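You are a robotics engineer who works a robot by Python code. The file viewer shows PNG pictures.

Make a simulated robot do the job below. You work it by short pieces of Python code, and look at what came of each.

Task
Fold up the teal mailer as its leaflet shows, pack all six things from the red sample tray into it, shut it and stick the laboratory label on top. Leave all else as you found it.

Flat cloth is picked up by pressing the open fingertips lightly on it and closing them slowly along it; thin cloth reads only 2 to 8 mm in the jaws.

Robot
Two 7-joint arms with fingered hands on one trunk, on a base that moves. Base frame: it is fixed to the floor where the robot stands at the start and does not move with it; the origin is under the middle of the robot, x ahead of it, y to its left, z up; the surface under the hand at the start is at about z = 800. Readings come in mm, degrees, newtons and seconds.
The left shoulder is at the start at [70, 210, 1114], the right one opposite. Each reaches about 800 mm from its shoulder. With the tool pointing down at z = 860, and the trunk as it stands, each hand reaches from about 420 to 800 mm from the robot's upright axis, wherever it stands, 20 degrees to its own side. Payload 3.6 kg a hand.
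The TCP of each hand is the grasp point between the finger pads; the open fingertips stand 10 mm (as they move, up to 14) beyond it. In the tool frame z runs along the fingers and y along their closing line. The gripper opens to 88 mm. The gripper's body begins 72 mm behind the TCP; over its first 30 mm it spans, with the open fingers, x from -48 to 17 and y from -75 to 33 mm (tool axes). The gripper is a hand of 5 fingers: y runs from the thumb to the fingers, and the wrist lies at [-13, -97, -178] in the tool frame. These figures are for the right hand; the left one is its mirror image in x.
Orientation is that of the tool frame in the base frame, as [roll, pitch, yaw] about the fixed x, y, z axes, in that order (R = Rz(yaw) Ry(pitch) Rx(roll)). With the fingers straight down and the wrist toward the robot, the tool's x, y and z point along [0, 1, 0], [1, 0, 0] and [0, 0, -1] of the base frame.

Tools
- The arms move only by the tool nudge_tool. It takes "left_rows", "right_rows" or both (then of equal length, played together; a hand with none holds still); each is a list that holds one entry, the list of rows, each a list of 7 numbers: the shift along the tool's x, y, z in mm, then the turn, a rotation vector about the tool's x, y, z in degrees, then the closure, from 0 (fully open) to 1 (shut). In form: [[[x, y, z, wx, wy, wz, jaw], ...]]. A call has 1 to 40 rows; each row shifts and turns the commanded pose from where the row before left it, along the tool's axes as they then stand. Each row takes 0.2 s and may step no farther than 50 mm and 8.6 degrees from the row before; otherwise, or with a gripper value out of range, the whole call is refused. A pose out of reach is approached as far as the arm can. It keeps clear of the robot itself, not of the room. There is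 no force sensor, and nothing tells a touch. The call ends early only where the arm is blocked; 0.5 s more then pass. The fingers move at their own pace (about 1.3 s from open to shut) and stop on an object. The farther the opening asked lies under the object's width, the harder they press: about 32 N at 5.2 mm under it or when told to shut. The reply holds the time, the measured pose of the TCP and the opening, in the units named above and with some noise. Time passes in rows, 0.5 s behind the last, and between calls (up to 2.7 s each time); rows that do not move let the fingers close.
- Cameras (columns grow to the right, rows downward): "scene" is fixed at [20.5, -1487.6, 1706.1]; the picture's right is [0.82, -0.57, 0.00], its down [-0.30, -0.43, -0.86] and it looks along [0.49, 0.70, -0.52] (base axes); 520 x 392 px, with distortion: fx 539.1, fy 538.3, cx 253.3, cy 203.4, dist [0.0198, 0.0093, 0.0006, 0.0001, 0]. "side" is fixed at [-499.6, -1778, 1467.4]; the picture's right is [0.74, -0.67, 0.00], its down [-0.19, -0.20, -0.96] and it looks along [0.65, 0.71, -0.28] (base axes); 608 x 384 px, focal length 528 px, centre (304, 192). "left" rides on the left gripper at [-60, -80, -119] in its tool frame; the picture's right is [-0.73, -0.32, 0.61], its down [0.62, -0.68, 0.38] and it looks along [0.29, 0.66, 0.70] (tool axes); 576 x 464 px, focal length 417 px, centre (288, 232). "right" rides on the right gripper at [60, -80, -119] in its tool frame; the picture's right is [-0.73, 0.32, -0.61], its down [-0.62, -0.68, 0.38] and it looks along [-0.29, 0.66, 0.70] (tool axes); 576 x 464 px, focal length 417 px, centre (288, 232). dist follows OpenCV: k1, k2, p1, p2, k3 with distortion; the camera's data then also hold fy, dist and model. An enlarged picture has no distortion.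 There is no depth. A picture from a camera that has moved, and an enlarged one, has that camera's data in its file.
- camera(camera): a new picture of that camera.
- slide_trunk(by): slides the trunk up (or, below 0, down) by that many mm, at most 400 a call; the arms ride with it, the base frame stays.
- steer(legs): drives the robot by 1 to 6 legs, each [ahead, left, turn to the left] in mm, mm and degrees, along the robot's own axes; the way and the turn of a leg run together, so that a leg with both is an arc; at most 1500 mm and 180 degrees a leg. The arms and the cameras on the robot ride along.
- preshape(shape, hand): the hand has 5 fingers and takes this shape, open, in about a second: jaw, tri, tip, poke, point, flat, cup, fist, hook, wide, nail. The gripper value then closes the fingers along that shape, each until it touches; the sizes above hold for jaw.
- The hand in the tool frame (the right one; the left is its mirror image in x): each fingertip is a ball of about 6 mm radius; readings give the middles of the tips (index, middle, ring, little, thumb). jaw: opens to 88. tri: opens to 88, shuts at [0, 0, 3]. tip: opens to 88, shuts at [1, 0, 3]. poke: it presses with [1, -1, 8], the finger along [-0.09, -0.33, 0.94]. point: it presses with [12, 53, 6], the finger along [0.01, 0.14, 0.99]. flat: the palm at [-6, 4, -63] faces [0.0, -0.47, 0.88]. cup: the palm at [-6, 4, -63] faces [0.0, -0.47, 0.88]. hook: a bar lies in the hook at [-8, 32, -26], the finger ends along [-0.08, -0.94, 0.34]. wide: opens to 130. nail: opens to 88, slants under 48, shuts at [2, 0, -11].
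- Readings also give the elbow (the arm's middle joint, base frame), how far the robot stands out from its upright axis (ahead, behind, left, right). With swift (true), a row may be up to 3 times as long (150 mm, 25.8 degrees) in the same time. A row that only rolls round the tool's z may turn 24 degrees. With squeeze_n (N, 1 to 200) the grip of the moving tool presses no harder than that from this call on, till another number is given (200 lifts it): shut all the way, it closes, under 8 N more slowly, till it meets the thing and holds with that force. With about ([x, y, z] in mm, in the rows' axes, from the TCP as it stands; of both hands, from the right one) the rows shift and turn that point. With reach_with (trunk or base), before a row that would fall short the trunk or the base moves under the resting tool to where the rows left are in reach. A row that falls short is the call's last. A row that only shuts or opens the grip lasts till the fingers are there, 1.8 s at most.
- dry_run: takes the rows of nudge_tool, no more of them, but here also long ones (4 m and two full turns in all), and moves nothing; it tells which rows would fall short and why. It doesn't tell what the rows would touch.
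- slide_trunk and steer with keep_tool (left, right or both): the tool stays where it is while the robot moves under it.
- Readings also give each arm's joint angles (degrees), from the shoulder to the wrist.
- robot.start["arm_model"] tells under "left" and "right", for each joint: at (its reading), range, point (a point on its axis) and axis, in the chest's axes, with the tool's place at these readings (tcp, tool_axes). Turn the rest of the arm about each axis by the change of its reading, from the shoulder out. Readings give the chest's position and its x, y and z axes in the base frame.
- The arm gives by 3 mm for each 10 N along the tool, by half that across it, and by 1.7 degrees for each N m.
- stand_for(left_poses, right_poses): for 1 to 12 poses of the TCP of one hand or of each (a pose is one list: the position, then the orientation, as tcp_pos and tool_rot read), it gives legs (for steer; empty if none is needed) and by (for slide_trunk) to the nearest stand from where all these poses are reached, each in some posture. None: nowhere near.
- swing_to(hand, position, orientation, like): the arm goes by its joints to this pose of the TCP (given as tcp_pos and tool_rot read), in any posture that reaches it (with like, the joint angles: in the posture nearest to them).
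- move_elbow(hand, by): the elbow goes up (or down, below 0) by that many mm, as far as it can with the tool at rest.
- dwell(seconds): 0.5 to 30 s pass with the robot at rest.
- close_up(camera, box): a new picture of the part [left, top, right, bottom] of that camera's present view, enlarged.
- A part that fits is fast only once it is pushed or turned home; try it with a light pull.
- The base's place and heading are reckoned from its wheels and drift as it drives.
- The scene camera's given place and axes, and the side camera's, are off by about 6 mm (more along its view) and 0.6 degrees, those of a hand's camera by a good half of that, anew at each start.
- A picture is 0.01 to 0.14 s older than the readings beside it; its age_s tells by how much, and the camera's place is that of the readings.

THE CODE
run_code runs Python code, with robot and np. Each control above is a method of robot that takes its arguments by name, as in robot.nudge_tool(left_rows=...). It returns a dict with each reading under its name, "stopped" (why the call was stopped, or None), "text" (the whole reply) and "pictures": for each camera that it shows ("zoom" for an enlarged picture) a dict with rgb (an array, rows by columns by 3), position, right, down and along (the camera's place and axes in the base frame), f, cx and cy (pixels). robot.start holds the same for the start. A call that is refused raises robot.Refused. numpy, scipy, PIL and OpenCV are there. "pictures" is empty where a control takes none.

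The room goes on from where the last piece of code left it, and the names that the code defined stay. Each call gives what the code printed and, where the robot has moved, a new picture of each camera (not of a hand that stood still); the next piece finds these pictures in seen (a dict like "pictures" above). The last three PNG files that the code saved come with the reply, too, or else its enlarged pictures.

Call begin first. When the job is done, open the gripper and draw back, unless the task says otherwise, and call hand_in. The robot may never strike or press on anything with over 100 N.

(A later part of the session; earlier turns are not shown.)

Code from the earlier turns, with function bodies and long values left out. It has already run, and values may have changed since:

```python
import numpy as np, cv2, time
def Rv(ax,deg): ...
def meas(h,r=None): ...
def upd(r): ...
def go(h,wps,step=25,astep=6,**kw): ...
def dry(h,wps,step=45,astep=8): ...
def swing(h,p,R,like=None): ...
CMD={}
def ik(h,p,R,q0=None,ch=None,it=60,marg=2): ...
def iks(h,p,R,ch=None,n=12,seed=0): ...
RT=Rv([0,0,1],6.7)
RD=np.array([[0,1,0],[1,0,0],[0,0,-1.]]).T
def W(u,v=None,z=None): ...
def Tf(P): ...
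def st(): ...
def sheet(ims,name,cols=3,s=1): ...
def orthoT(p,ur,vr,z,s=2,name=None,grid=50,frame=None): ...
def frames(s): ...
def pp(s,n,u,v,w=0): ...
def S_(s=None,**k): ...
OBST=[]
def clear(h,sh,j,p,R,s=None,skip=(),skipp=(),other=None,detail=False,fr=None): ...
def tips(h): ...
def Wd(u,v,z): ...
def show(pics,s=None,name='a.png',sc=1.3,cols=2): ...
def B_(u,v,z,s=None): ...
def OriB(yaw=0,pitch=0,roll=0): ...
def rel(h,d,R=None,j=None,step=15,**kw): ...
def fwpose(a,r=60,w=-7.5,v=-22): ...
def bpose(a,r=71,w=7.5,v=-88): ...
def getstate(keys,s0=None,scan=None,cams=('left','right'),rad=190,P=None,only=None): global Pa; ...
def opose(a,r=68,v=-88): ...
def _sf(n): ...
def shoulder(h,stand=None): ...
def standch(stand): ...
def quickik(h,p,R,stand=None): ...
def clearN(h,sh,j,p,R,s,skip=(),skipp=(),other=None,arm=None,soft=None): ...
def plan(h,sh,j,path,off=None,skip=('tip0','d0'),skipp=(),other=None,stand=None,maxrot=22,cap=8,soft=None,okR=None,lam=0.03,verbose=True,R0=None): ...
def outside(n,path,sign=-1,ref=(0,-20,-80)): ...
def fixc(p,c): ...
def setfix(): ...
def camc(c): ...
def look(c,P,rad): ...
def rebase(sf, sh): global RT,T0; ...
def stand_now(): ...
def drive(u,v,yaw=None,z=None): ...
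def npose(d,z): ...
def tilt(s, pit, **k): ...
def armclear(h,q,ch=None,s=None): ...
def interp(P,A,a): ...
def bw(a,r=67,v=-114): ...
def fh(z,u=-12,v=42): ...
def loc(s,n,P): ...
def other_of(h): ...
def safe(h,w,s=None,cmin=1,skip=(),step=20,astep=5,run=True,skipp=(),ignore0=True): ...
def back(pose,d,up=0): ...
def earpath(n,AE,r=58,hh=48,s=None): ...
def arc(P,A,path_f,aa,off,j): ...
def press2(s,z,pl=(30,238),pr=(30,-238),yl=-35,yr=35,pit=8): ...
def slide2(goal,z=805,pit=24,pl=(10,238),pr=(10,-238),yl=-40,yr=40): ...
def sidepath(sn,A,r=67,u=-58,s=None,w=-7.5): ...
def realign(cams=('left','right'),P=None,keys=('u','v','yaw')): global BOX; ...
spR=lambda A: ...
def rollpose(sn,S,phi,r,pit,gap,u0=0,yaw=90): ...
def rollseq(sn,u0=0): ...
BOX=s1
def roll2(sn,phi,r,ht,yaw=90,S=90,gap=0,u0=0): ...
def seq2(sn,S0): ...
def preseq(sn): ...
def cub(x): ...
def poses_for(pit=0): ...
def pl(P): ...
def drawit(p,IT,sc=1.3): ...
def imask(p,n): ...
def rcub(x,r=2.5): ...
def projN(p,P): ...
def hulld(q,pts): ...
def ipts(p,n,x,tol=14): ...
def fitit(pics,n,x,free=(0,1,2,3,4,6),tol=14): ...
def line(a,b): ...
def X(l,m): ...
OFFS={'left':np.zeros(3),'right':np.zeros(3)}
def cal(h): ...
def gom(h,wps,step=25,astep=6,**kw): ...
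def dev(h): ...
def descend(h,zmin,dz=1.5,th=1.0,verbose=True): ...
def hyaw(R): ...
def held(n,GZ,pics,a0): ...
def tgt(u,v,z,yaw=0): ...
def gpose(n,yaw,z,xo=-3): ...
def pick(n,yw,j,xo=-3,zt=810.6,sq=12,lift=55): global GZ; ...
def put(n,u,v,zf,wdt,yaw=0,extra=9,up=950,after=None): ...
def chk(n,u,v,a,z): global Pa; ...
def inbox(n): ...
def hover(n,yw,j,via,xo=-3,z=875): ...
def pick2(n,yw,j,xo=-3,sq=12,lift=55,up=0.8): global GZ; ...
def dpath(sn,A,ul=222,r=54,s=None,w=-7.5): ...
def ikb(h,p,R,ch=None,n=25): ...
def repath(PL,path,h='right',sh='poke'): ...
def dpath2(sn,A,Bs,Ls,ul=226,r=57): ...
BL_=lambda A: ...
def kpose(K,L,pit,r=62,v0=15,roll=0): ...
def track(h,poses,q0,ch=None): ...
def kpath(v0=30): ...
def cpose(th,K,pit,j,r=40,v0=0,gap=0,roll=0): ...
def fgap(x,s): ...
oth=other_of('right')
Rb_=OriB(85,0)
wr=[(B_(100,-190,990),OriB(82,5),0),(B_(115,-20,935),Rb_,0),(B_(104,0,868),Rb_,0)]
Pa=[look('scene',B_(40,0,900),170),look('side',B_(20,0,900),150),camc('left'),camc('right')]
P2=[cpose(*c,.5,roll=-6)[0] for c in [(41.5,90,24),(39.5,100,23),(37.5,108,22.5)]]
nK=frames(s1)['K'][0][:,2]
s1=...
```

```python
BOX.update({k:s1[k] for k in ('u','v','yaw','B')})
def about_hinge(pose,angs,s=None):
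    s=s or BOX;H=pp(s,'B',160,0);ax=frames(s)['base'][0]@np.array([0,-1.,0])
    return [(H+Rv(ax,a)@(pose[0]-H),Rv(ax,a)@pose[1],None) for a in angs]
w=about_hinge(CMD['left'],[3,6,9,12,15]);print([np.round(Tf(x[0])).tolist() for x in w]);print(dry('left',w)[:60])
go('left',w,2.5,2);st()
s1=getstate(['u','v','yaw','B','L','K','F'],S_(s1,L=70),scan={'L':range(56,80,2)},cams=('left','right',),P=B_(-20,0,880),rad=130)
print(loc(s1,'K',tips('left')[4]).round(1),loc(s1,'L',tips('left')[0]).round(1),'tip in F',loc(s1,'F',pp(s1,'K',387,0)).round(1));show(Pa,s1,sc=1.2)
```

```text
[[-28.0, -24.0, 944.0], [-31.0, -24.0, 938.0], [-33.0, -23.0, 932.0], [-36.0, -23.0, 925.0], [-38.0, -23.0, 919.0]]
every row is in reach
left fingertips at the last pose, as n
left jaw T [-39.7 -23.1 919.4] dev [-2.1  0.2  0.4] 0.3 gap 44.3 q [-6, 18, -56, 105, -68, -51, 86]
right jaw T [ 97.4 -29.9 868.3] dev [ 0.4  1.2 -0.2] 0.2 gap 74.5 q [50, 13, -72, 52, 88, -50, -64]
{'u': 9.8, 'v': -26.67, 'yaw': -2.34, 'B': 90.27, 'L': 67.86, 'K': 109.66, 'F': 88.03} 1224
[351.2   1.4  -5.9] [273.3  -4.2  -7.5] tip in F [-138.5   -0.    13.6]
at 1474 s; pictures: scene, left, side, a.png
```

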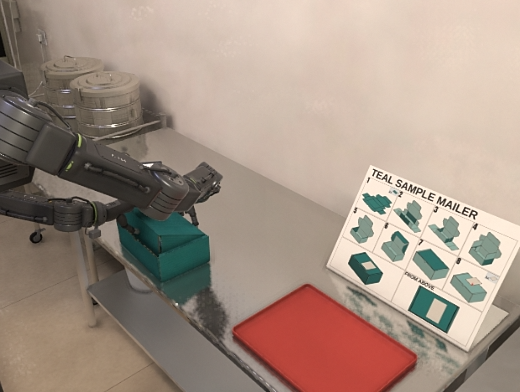

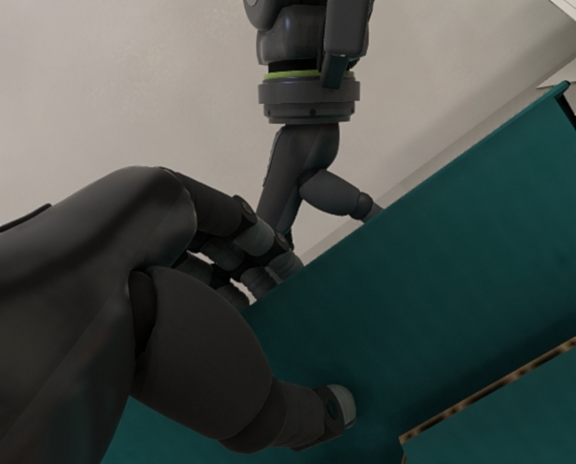

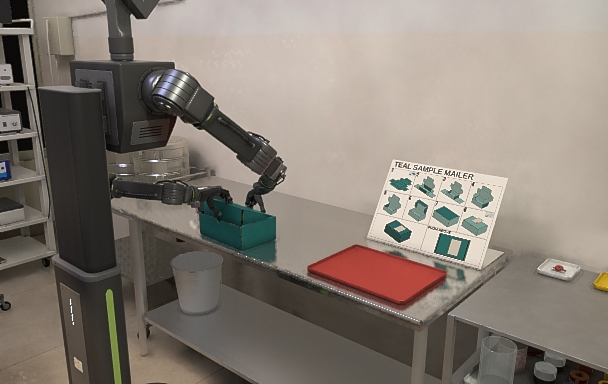

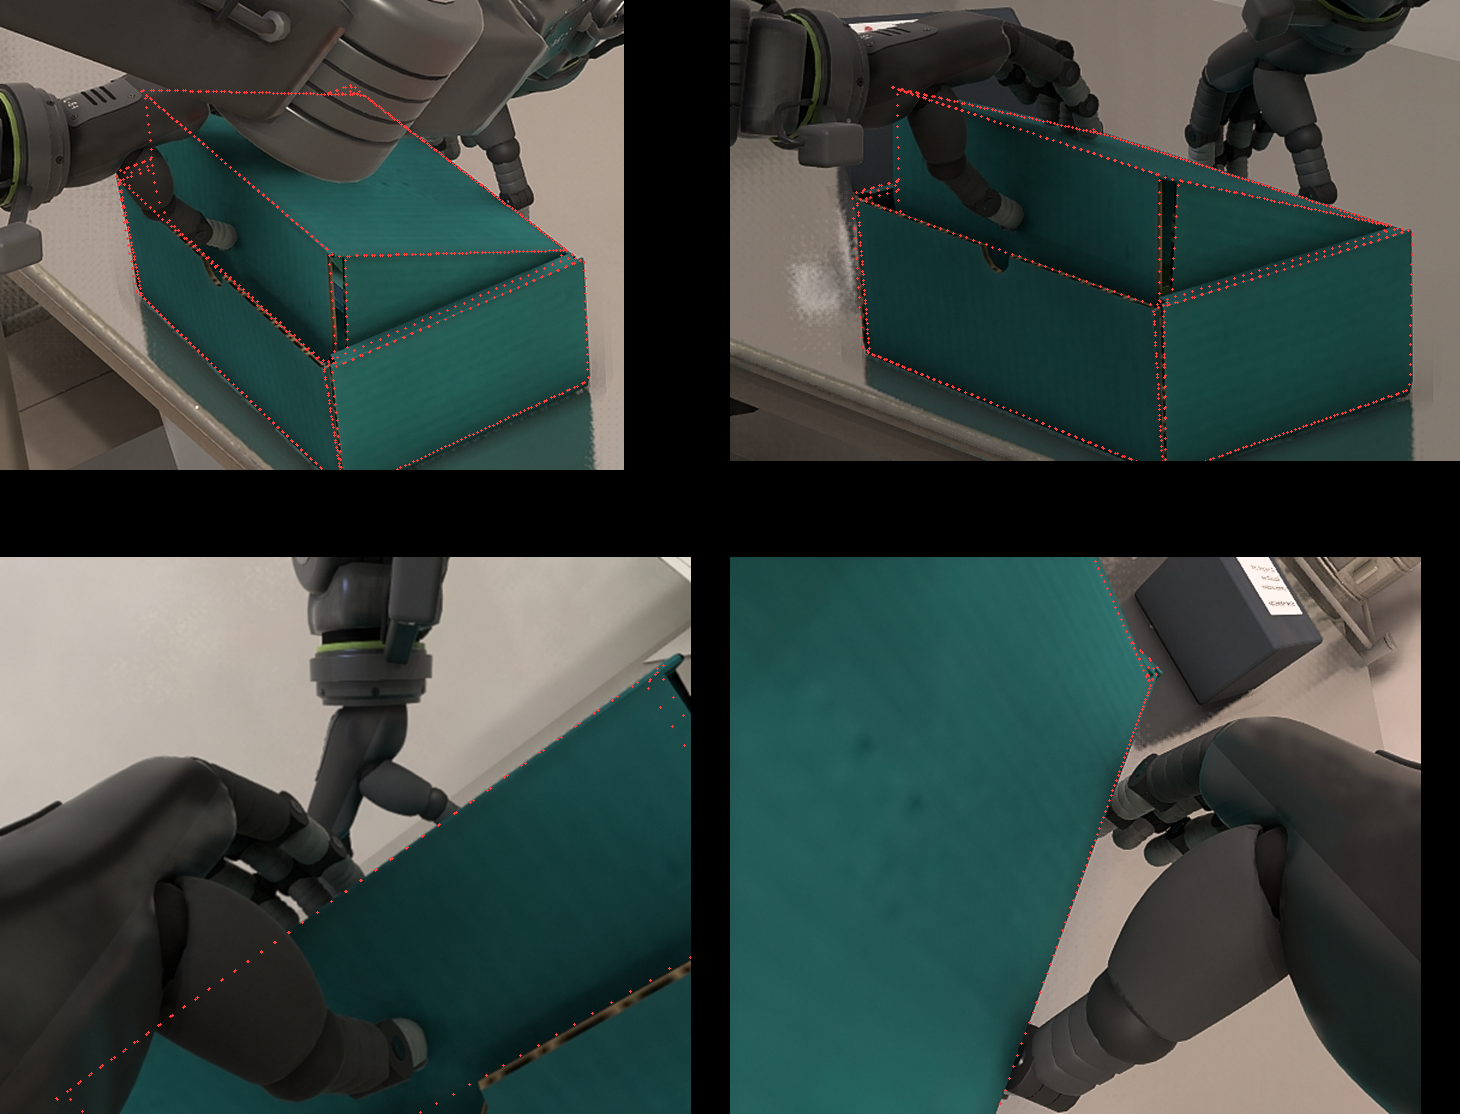

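```python
BOX.update({k:s1[k] for k in ('u','v','yaw','B','L','K','F')})
def lpose(th,a,pit,j=.5,v0=-4,w=-7.5,roll=-4):
    s=S_(L=180-BOX['B']-th);R=RT@Rv([0,0,1],BOX['yaw'])@Rv([0,1,0],-pit)@Rv([1,0,0],roll)@RD
    return (pp(s,'L',160+a,v0,w)-R@np.array([-5,49.5-44*j,3]),R,j),s
th0=180-BOX['B']-BOX['L'];print(th0)
Q=[(th0,113,37),(th0,115,28),(th0-1,119,20),(th0-3,123,16),(15,126,16),(10,128,16),(6,128,16)]
for q in Q:
    x,s=lpose(*q);s['K']=100;print(q,np.round(Tf(x[0])),clear('left','jaw',.5,x[0],x[1],s,detail=True,skip=('tip0','tip1','tip2','d0','d1'))[0])
w=[lpose(*q)[0] for q in Q]
print(dry('left',w)[:200])
gom('left',[(a,b,None) for a,b,c in w[1:]],2.5,2.5);st()
s1=getstate(['u','v','yaw','B','L','F'],S_(BOX,L=84,K=93),scan={'L':range(70,92,1)},cams=('left','right',),P=B_(-20,0,870),rad=130)
print(loc(s1,'L',tips('left')[0]).round(1));show(Pa,s1,sc=1.2)
```

```text
21.870000000000005
(21.870000000000005, 113, 37) [-39. -23. 919.] (-7.5, 'K', 'tip4')
(21.870000000000005, 115, 28) [-43. -23. 924.] (-0.1, 'K', 'tip4')
(20.870000000000005, 119, 20) [-49. -23. 927.] (8.8, 'K', 'tip4')
(18.870000000000005, 123, 16) [-55. -23. 926.] (10.7, 'L', 'f0')
(15, 126, 16) [-60. -23. 919.] (11.2, 'L', 'f0')
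(10, 128, 16) [-65. -22. 909.] (11.7, 'L', 'f0')
(6, 128, 16) [-67. -22. 900.] (12.1, 'L', 'tip3')
every row is in reach
left fingertips at the last pose, as now bent (base frame): [[470.0, -307.0, 905.0], [469.0, -293.0, 905.0], [468.0, -279.0, 907.0], [465.0, -266.0, 916.0], [415.0, -307.0, 889.0
left jaw T [-66.6 -21.3 899.1] dev [ 0.9 -0.8  0.2] 0.2 gap 43.6 q [-6, 16, -53, 112, -38, -62, 62]
right jaw T [ 97.2 -29.7 868.3] dev [ 0.1  1.4 -0.2] 0.3 gap 87.9 q [50, 13, -72, 52, 88, -50, -64]
{'u': 7.67, 'v': -26.39, 'yaw': -2.76, 'B': 90.14, 'L': 90.58, 'F': 89.36} 1441
[283.4  -3.9 -20.5]
at 1482 s; pictures: scene, right, left, side, a.png
```

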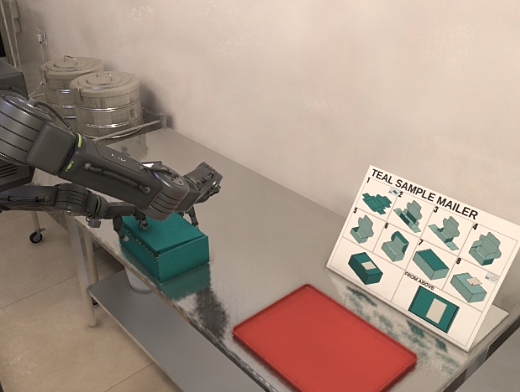

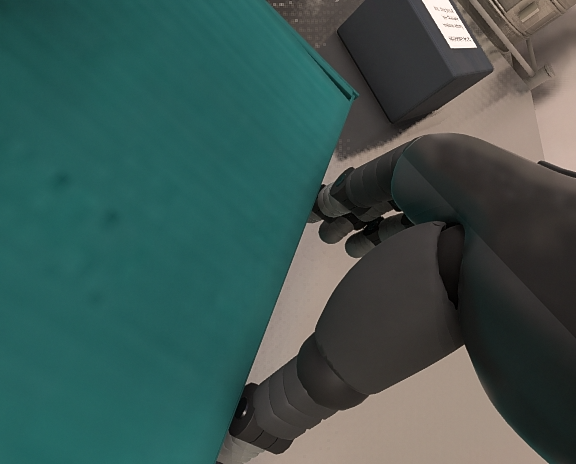

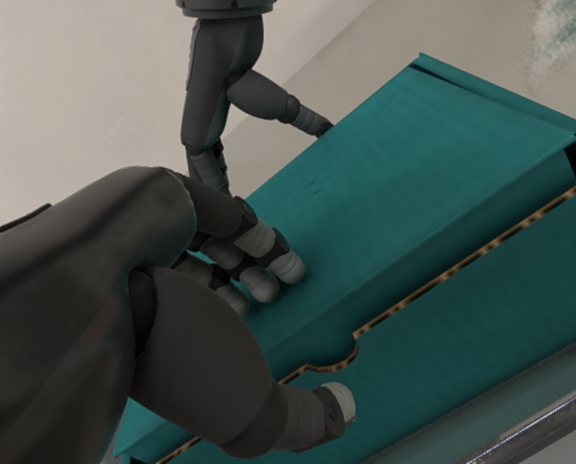

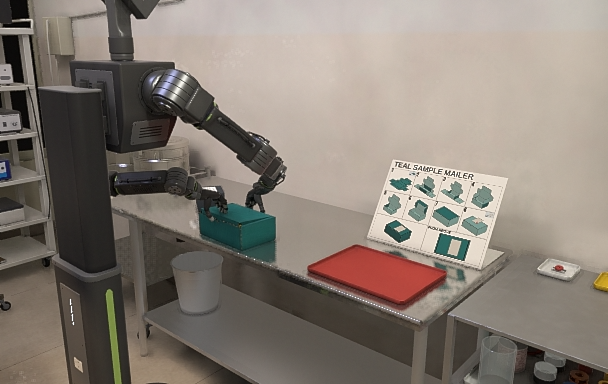

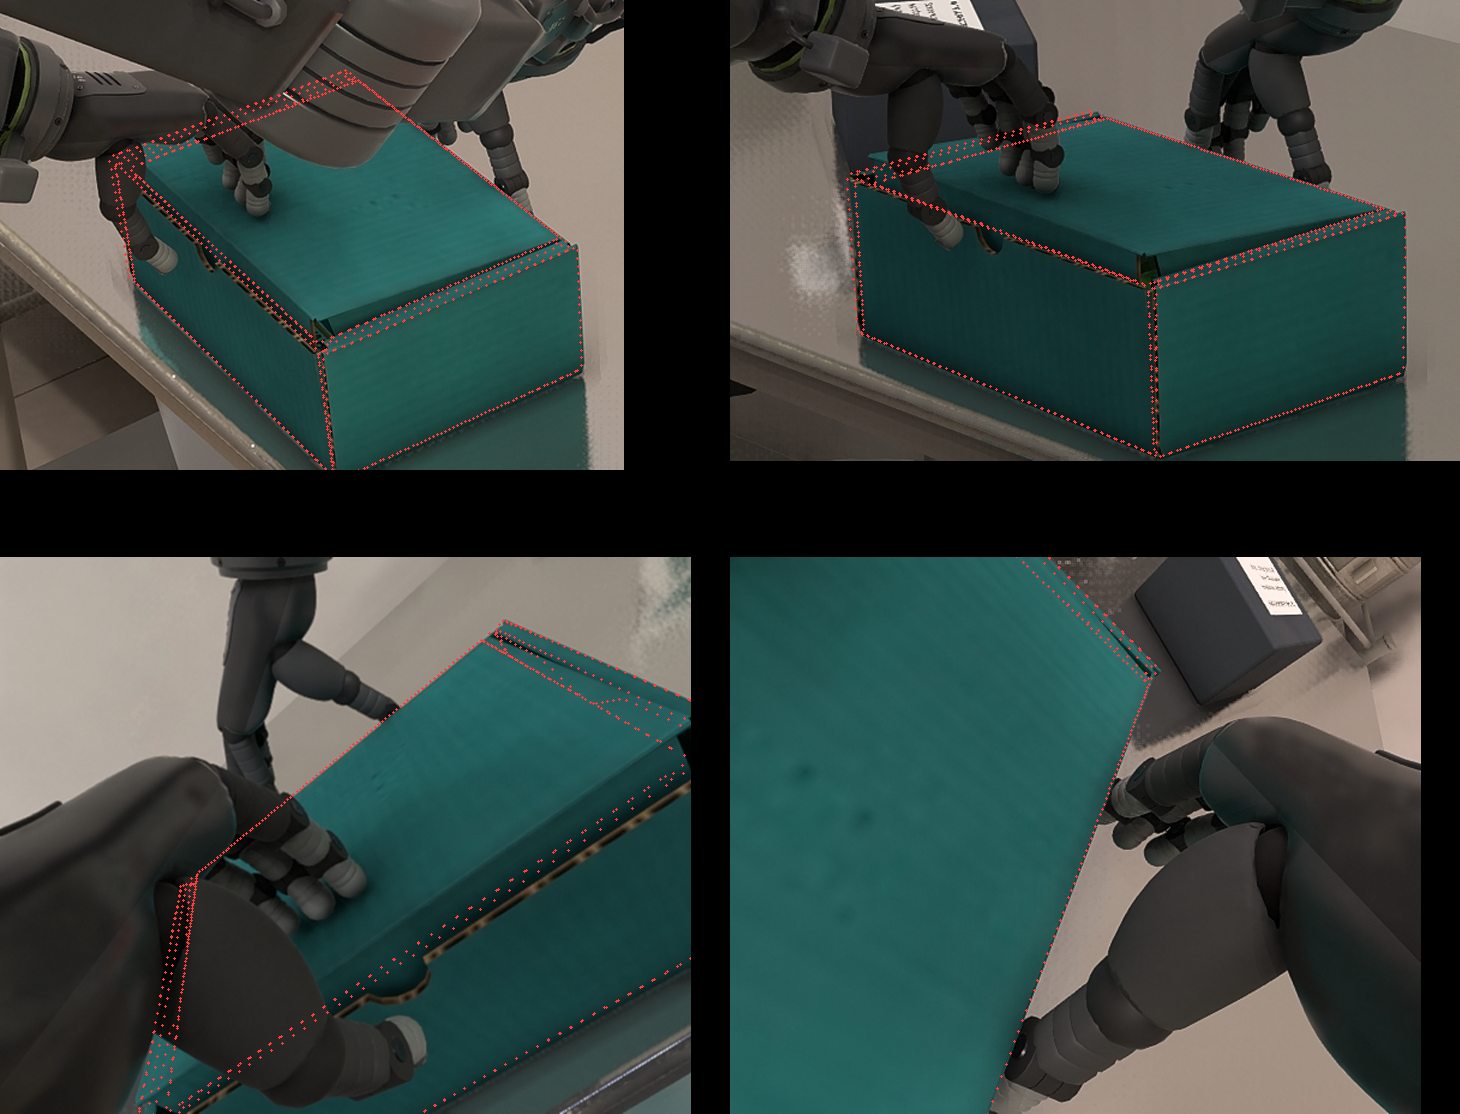

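```python
import inspect
print(BOX)
print(st())
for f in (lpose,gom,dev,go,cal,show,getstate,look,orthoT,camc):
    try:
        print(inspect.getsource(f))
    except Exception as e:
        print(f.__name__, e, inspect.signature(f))
```

```text
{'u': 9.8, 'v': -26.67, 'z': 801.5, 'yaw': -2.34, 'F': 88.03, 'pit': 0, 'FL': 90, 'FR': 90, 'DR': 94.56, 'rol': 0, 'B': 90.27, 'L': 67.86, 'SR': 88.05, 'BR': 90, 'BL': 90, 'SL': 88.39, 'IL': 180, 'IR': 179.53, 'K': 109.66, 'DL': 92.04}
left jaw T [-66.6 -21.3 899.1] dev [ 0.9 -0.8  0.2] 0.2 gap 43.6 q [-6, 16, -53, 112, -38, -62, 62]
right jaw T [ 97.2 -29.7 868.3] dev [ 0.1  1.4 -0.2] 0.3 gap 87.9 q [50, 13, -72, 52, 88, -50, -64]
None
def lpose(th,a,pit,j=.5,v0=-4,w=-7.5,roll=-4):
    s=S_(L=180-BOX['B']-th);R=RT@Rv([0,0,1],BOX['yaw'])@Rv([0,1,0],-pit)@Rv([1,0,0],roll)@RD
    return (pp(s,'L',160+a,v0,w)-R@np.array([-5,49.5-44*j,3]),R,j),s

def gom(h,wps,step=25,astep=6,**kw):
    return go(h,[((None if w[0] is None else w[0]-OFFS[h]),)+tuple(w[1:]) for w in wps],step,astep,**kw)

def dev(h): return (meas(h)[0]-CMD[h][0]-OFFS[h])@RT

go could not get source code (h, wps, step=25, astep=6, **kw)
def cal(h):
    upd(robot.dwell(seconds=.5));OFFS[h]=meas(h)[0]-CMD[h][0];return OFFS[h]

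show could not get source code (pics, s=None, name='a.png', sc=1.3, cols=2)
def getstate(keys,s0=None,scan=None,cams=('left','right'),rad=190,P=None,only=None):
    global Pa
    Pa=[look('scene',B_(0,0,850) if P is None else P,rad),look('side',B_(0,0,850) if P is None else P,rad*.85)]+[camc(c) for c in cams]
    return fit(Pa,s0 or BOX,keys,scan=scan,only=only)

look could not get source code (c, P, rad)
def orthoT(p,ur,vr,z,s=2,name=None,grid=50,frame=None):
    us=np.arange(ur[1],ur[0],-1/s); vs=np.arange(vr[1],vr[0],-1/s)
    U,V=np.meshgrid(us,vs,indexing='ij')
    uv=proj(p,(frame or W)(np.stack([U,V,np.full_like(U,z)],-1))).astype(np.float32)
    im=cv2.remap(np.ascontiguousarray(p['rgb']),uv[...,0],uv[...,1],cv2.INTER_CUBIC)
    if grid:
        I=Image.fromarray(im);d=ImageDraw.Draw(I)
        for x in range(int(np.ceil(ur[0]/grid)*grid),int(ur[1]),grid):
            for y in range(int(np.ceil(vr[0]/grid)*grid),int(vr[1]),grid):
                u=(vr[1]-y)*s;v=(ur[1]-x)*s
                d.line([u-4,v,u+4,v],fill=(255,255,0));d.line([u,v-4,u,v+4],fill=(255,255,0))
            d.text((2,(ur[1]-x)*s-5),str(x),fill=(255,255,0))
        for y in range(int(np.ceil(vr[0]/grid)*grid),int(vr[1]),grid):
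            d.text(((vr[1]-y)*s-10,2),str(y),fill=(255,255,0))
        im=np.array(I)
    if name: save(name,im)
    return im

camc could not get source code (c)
at 1482 s; pictures: none, as the robot has not moved
```

```python
BOX.update(u=7.7,v=-26.4,yaw=-2.7,B=90.1,F=88,L=180-90.1-6)
Pa=[look('scene',B_(0,0,850),190),look('side',B_(0,0,850),160),camc('left'),camc('right')]
show(Pa,BOX,'a.png')
print(lpose(6,128,16)[0][0]@RT, meas('left')[0]@RT, OFFS)
```

```text
[ 400.53 -353.04  900.3 ] [ 402.91 -352.72  899.1 ] {'left': array([ 0.57, -1.85,  1.41]), 'right': array([ 0.01, -0.51, -0.5 ])}
at 1482 s; pictures: a.png
```

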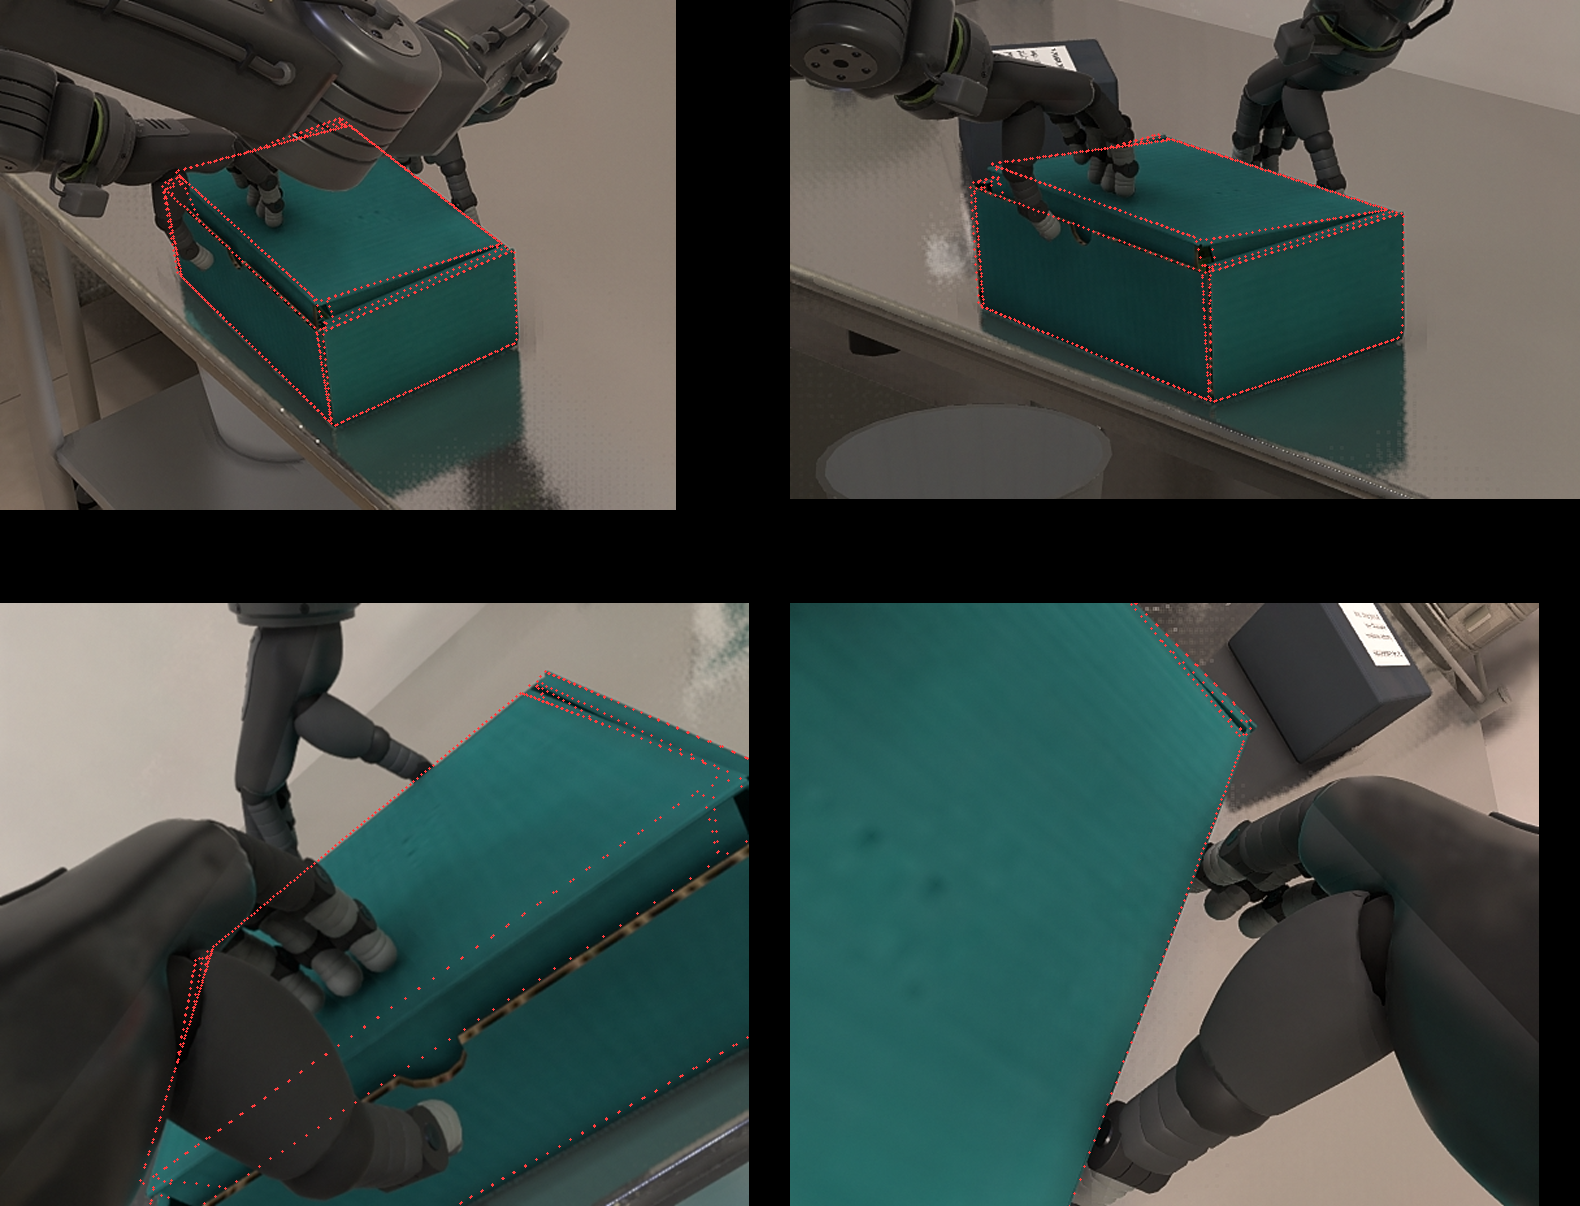

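```python
for th in (4,2,1,0):
    (p,R,j),s=lpose(th,128,16)
    gom('left',[(p,R,None)],2.5,2.5)
    d=dev('left');print(th,d.round(1))
    if d[2]>3.5: break
BOX.update(L=180-90.1-th)
Pa=[look('scene',B_(0,0,850),190),look('side',B_(0,0,850),160),camc('left'),camc('right')]
show(Pa,BOX,'a.png')
```

```text
4 [-0.4 -0.1 -0.5]
2 [-1.   1.6 -1.7]
1 [-0.5  0.1 -1. ]
0 [ 0.7 -0.5 -0.1]
at 1485 s; pictures: scene, left, side, a.png
```

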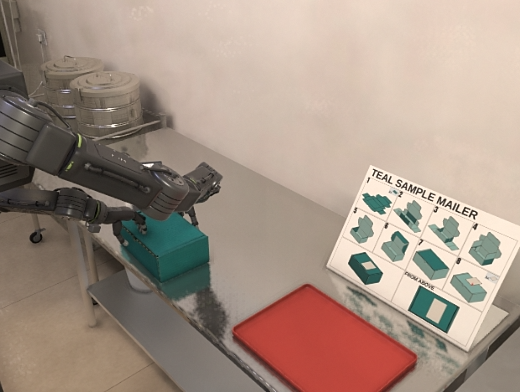

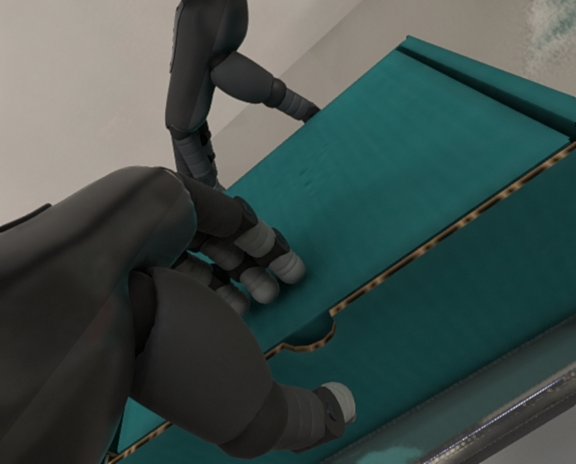

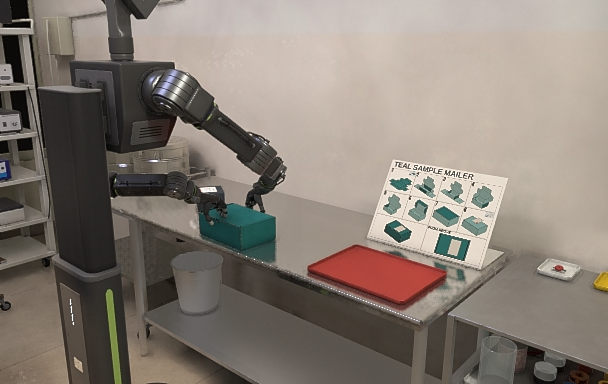

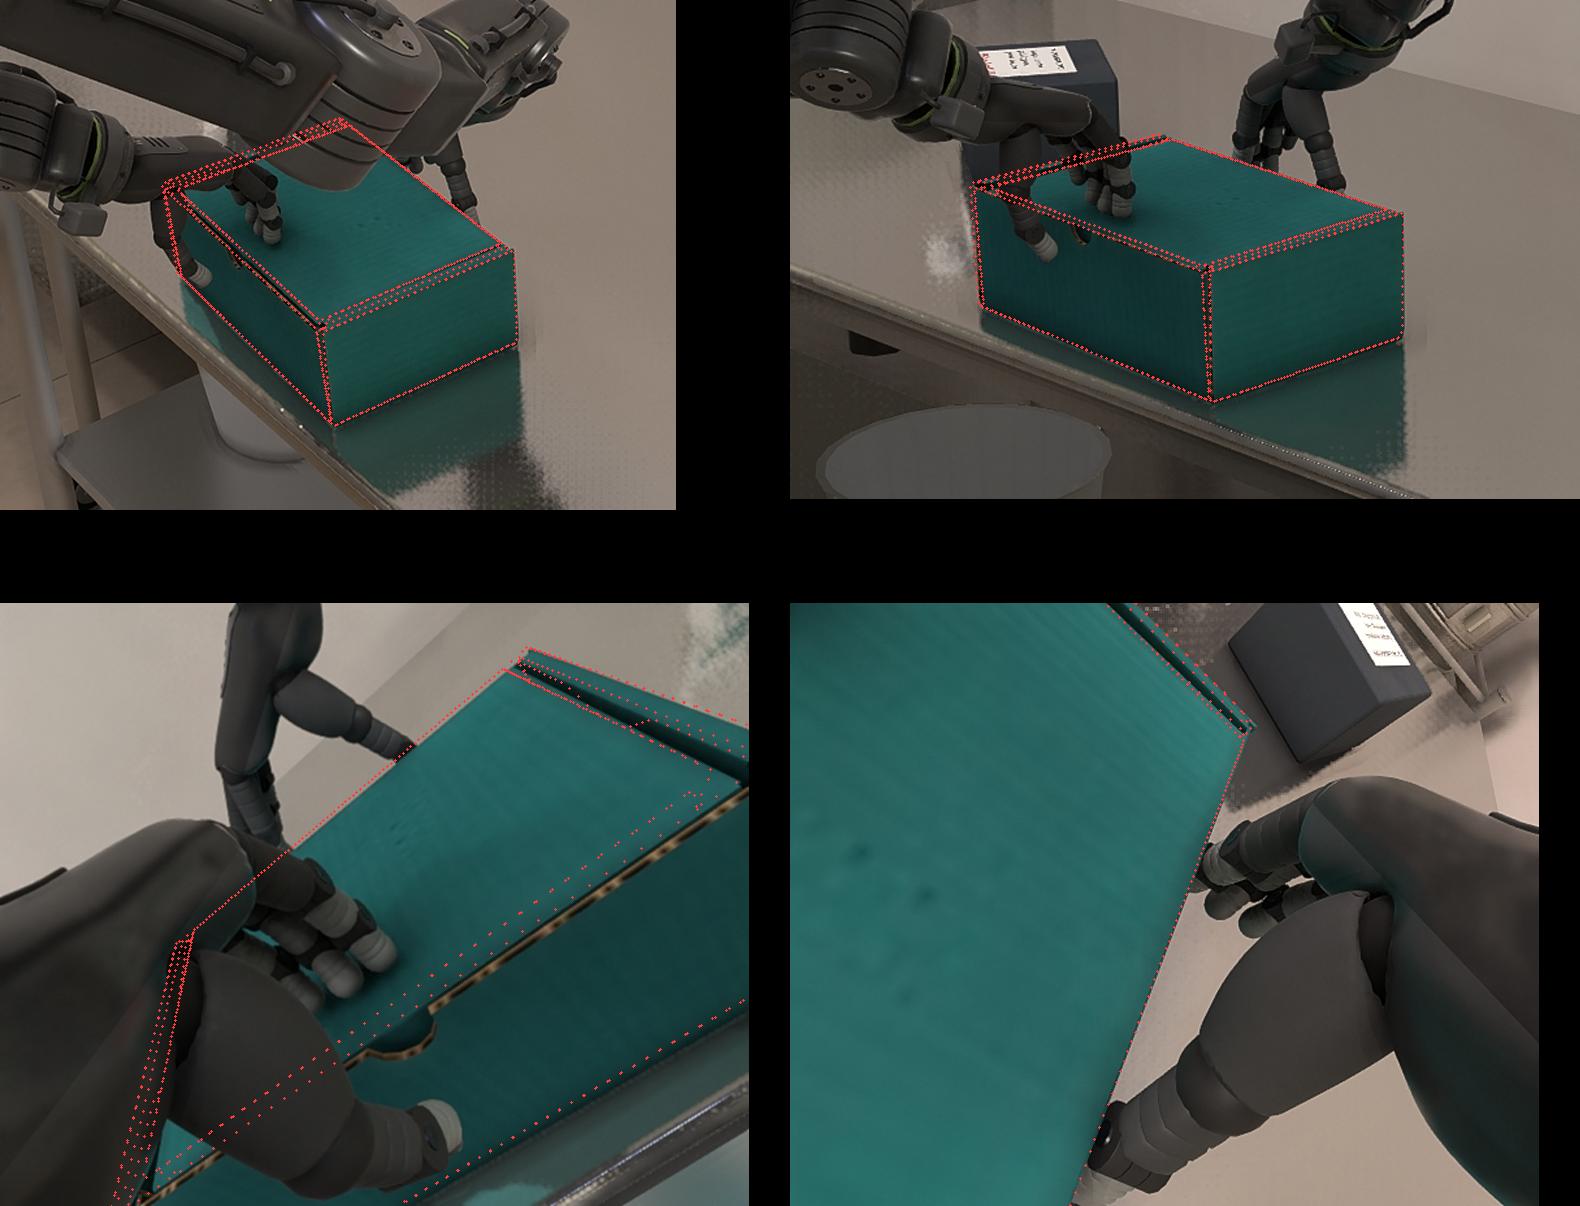

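```python
(p,R,j),s=lpose(-0.8,128,16)
gom('left',[(p,R,None)],2.5,2.5);print(dev('left').round(1))
upd(robot.dwell(seconds=3));print(dev('left').round(1))
P1=[look('side',B_(0,0,850),140),camc('left')]
(p,R,j),s=lpose(0,128,16)
gom('left',[(p+Wd(-2,0,6),R,None)],2,2.5)
gom('left',[(p+Wd(-6,0,25),R,None)],5,2.5)
upd(robot.dwell(seconds=3))
P2=[look('side',B_(0,0,850),140),camc('left')]
show(P1+P2,None,'a.png')
```

```text
[-0.8  0.3 -0.1]
[-0.8  0.3 -0.2]
at 1494 s; pictures: scene, left, side, a.png
```

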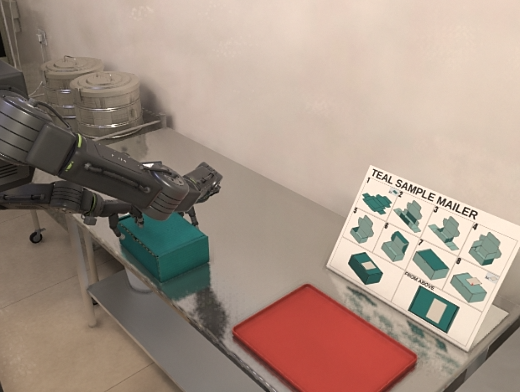

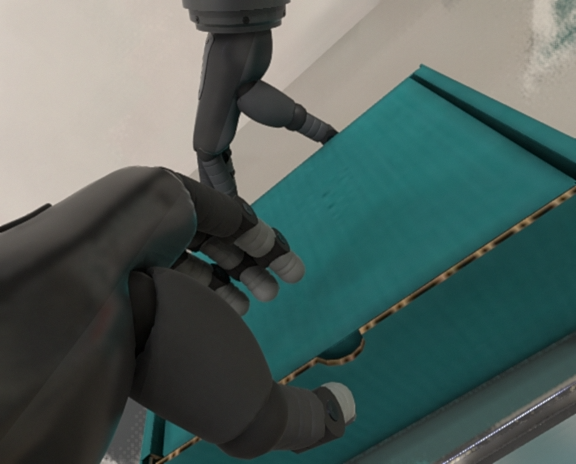

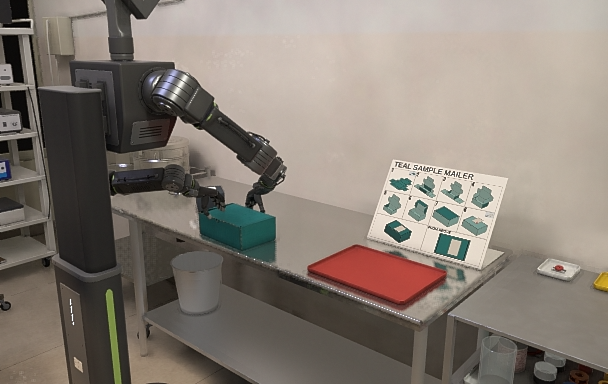

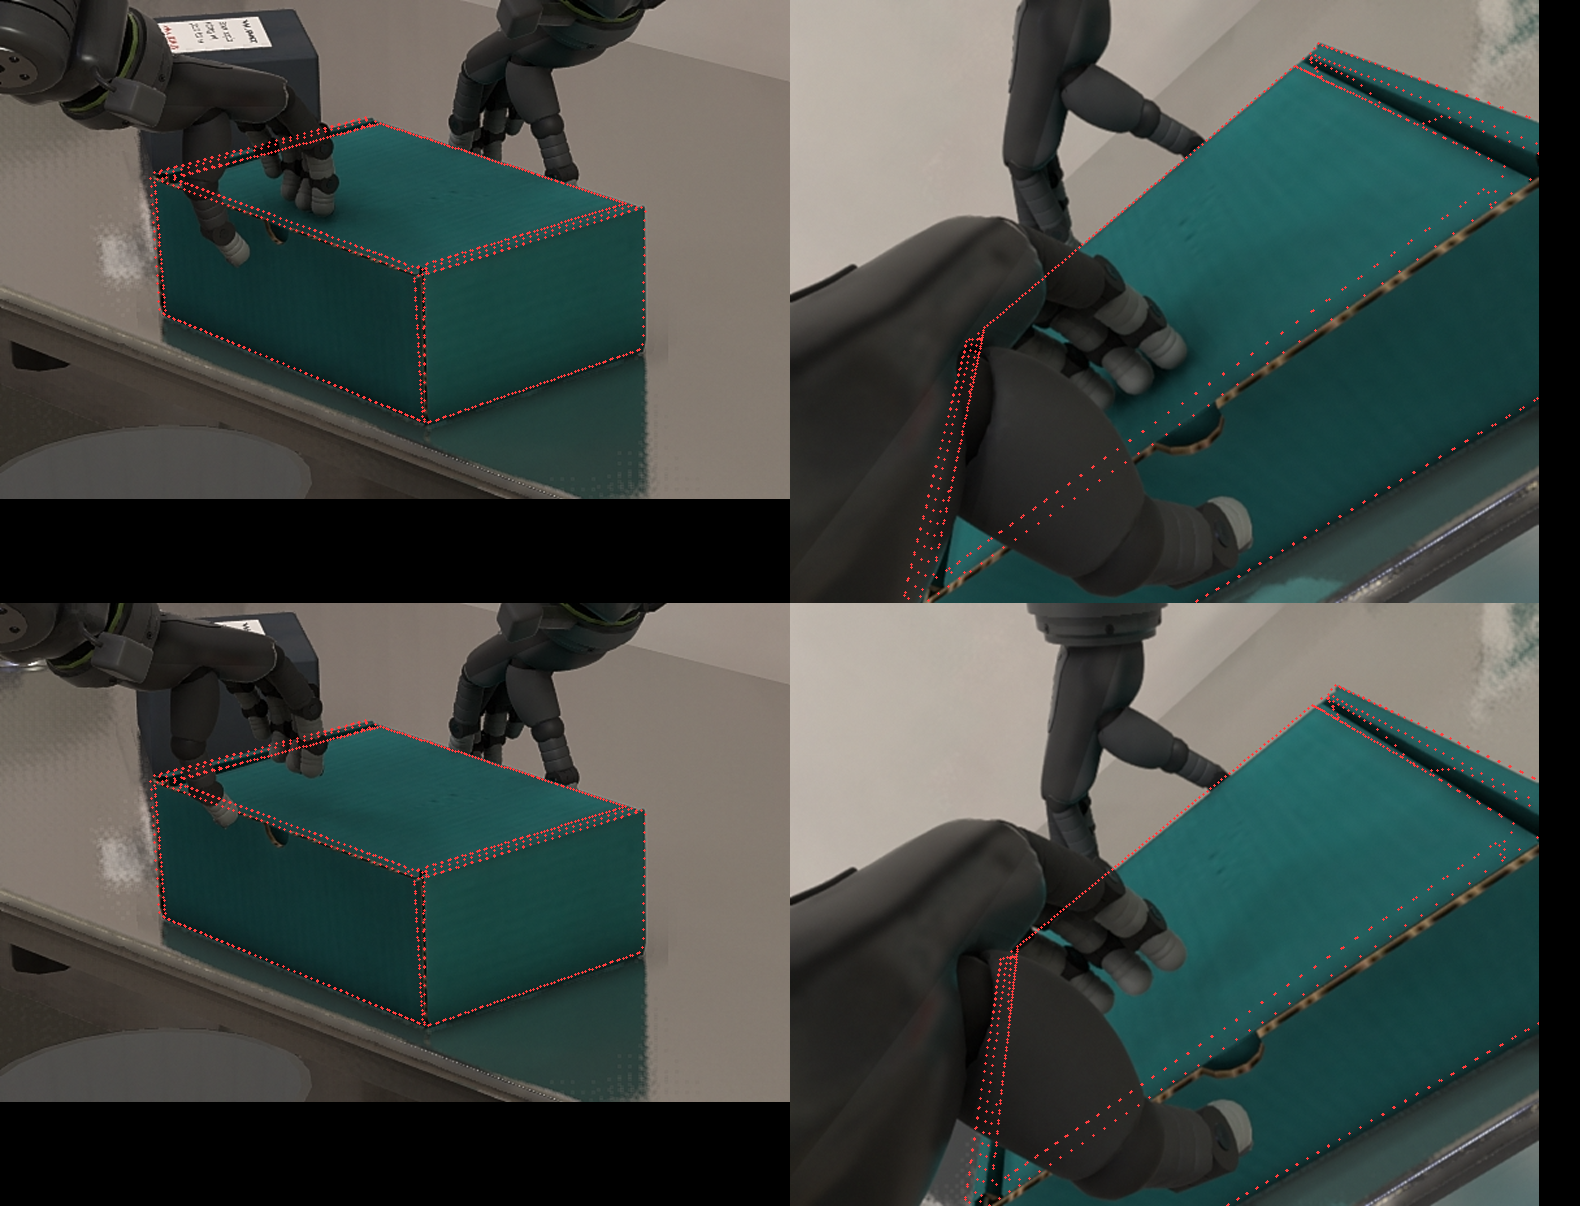

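```python
pR,RR=CMD['right'][0].copy(),CMD['right'][1].copy()
go('right',[(pR+Wd(15,0,3),RR,None)],6,3)
go('right',[(pR+Wd(20,0,90),RR,None)],15,3)
pL,RL=CMD['left'][0].copy(),CMD['left'][1].copy()
go('left',[(pL+Wd(-10,20,60),RL,None)],15,3)
st()
Pa=[look('scene',B_(0,0,850),150),look('side',B_(0,0,850),130),camc('left'),camc('right')]
sheet([p['rgb'] for p in Pa],'a.png',2,1.3)
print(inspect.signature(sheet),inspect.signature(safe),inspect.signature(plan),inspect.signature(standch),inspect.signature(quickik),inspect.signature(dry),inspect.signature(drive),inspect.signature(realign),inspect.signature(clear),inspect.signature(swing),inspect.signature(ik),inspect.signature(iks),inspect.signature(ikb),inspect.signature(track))
print(OBST)
```

```text
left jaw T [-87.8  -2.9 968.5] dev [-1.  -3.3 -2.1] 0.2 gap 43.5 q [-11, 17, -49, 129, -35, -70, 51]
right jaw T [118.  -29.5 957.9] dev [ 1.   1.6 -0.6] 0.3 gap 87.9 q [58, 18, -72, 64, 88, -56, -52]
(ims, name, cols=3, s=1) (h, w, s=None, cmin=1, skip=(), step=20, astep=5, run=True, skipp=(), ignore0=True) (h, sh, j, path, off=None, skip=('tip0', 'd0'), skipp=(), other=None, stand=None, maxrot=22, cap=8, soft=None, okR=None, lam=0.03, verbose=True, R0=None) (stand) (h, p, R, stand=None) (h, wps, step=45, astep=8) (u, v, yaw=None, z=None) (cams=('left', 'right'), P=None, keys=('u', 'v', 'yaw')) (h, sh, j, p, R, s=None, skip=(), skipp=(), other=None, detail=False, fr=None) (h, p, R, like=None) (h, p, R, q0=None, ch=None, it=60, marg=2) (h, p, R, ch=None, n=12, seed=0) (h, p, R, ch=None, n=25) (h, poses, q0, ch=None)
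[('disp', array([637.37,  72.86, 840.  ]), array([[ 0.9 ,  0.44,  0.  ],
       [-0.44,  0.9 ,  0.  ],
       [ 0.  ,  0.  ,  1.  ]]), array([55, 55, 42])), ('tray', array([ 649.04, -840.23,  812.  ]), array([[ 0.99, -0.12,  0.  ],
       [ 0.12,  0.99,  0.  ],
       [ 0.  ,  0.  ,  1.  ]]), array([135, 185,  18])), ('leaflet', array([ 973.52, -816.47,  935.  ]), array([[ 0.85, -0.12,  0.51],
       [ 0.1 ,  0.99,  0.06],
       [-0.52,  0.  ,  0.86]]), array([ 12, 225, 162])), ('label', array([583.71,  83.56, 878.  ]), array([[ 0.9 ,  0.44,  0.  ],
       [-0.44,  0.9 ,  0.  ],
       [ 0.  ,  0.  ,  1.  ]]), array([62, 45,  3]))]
at 1498 s; pictures: scene, right, left, side, a.png
```

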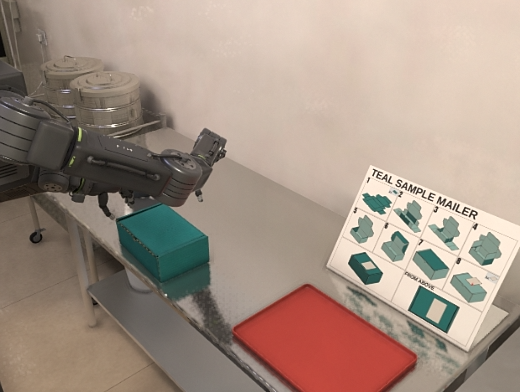

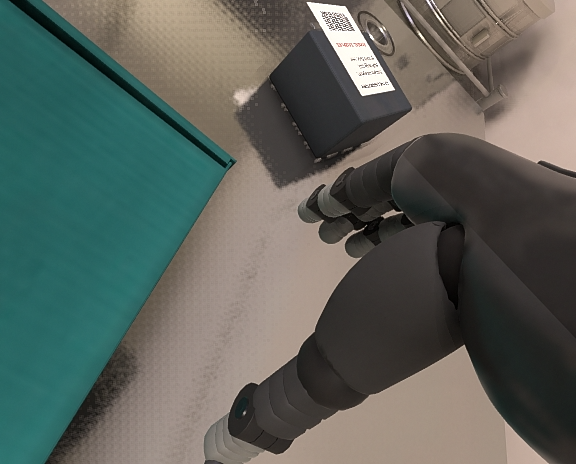

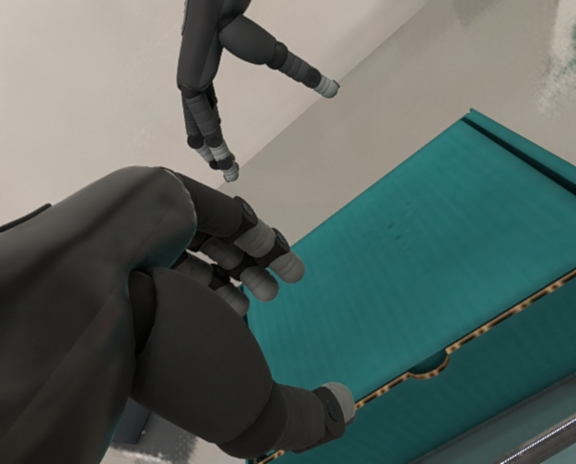

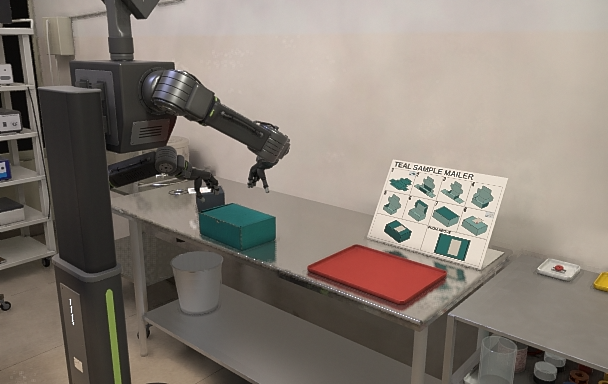

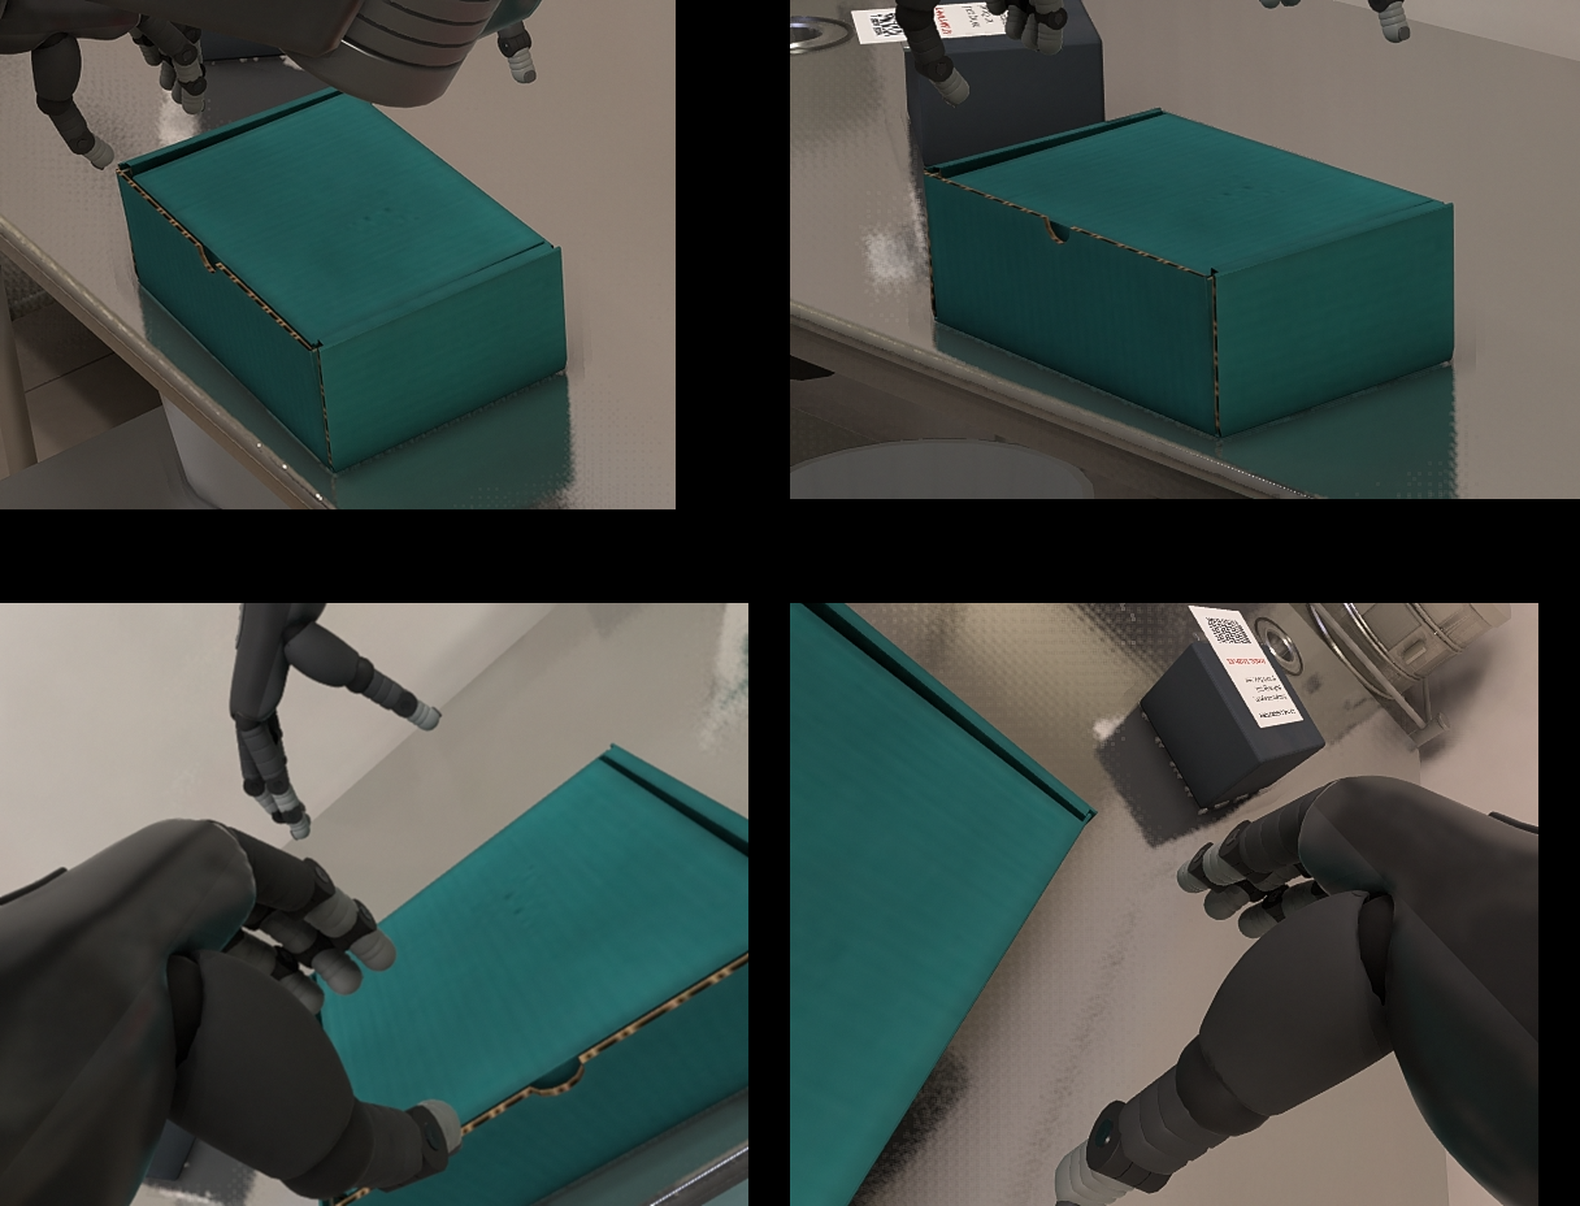

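```python
a=robot.close_up(camera='scene',box=[395,255,505,340])['pictures']['zoom']
b=robot.close_up(camera='side',box=[425,205,500,265])['pictures']['zoom']
Lr=look('right',W(140,345,877),90)
Ls=look('side',W(140,345,877),90)
for p in (a,b,Lr,Ls): print(p['rgb'].shape)
sheet([p['rgb'] for p in (a,b,Lr,Ls)],'a.png',2,1.5)
```

```text
(392, 520, 3)
(384, 608, 3)
(464, 576, 3)
(384, 608, 3)
at 1498 s; pictures: a.png
```

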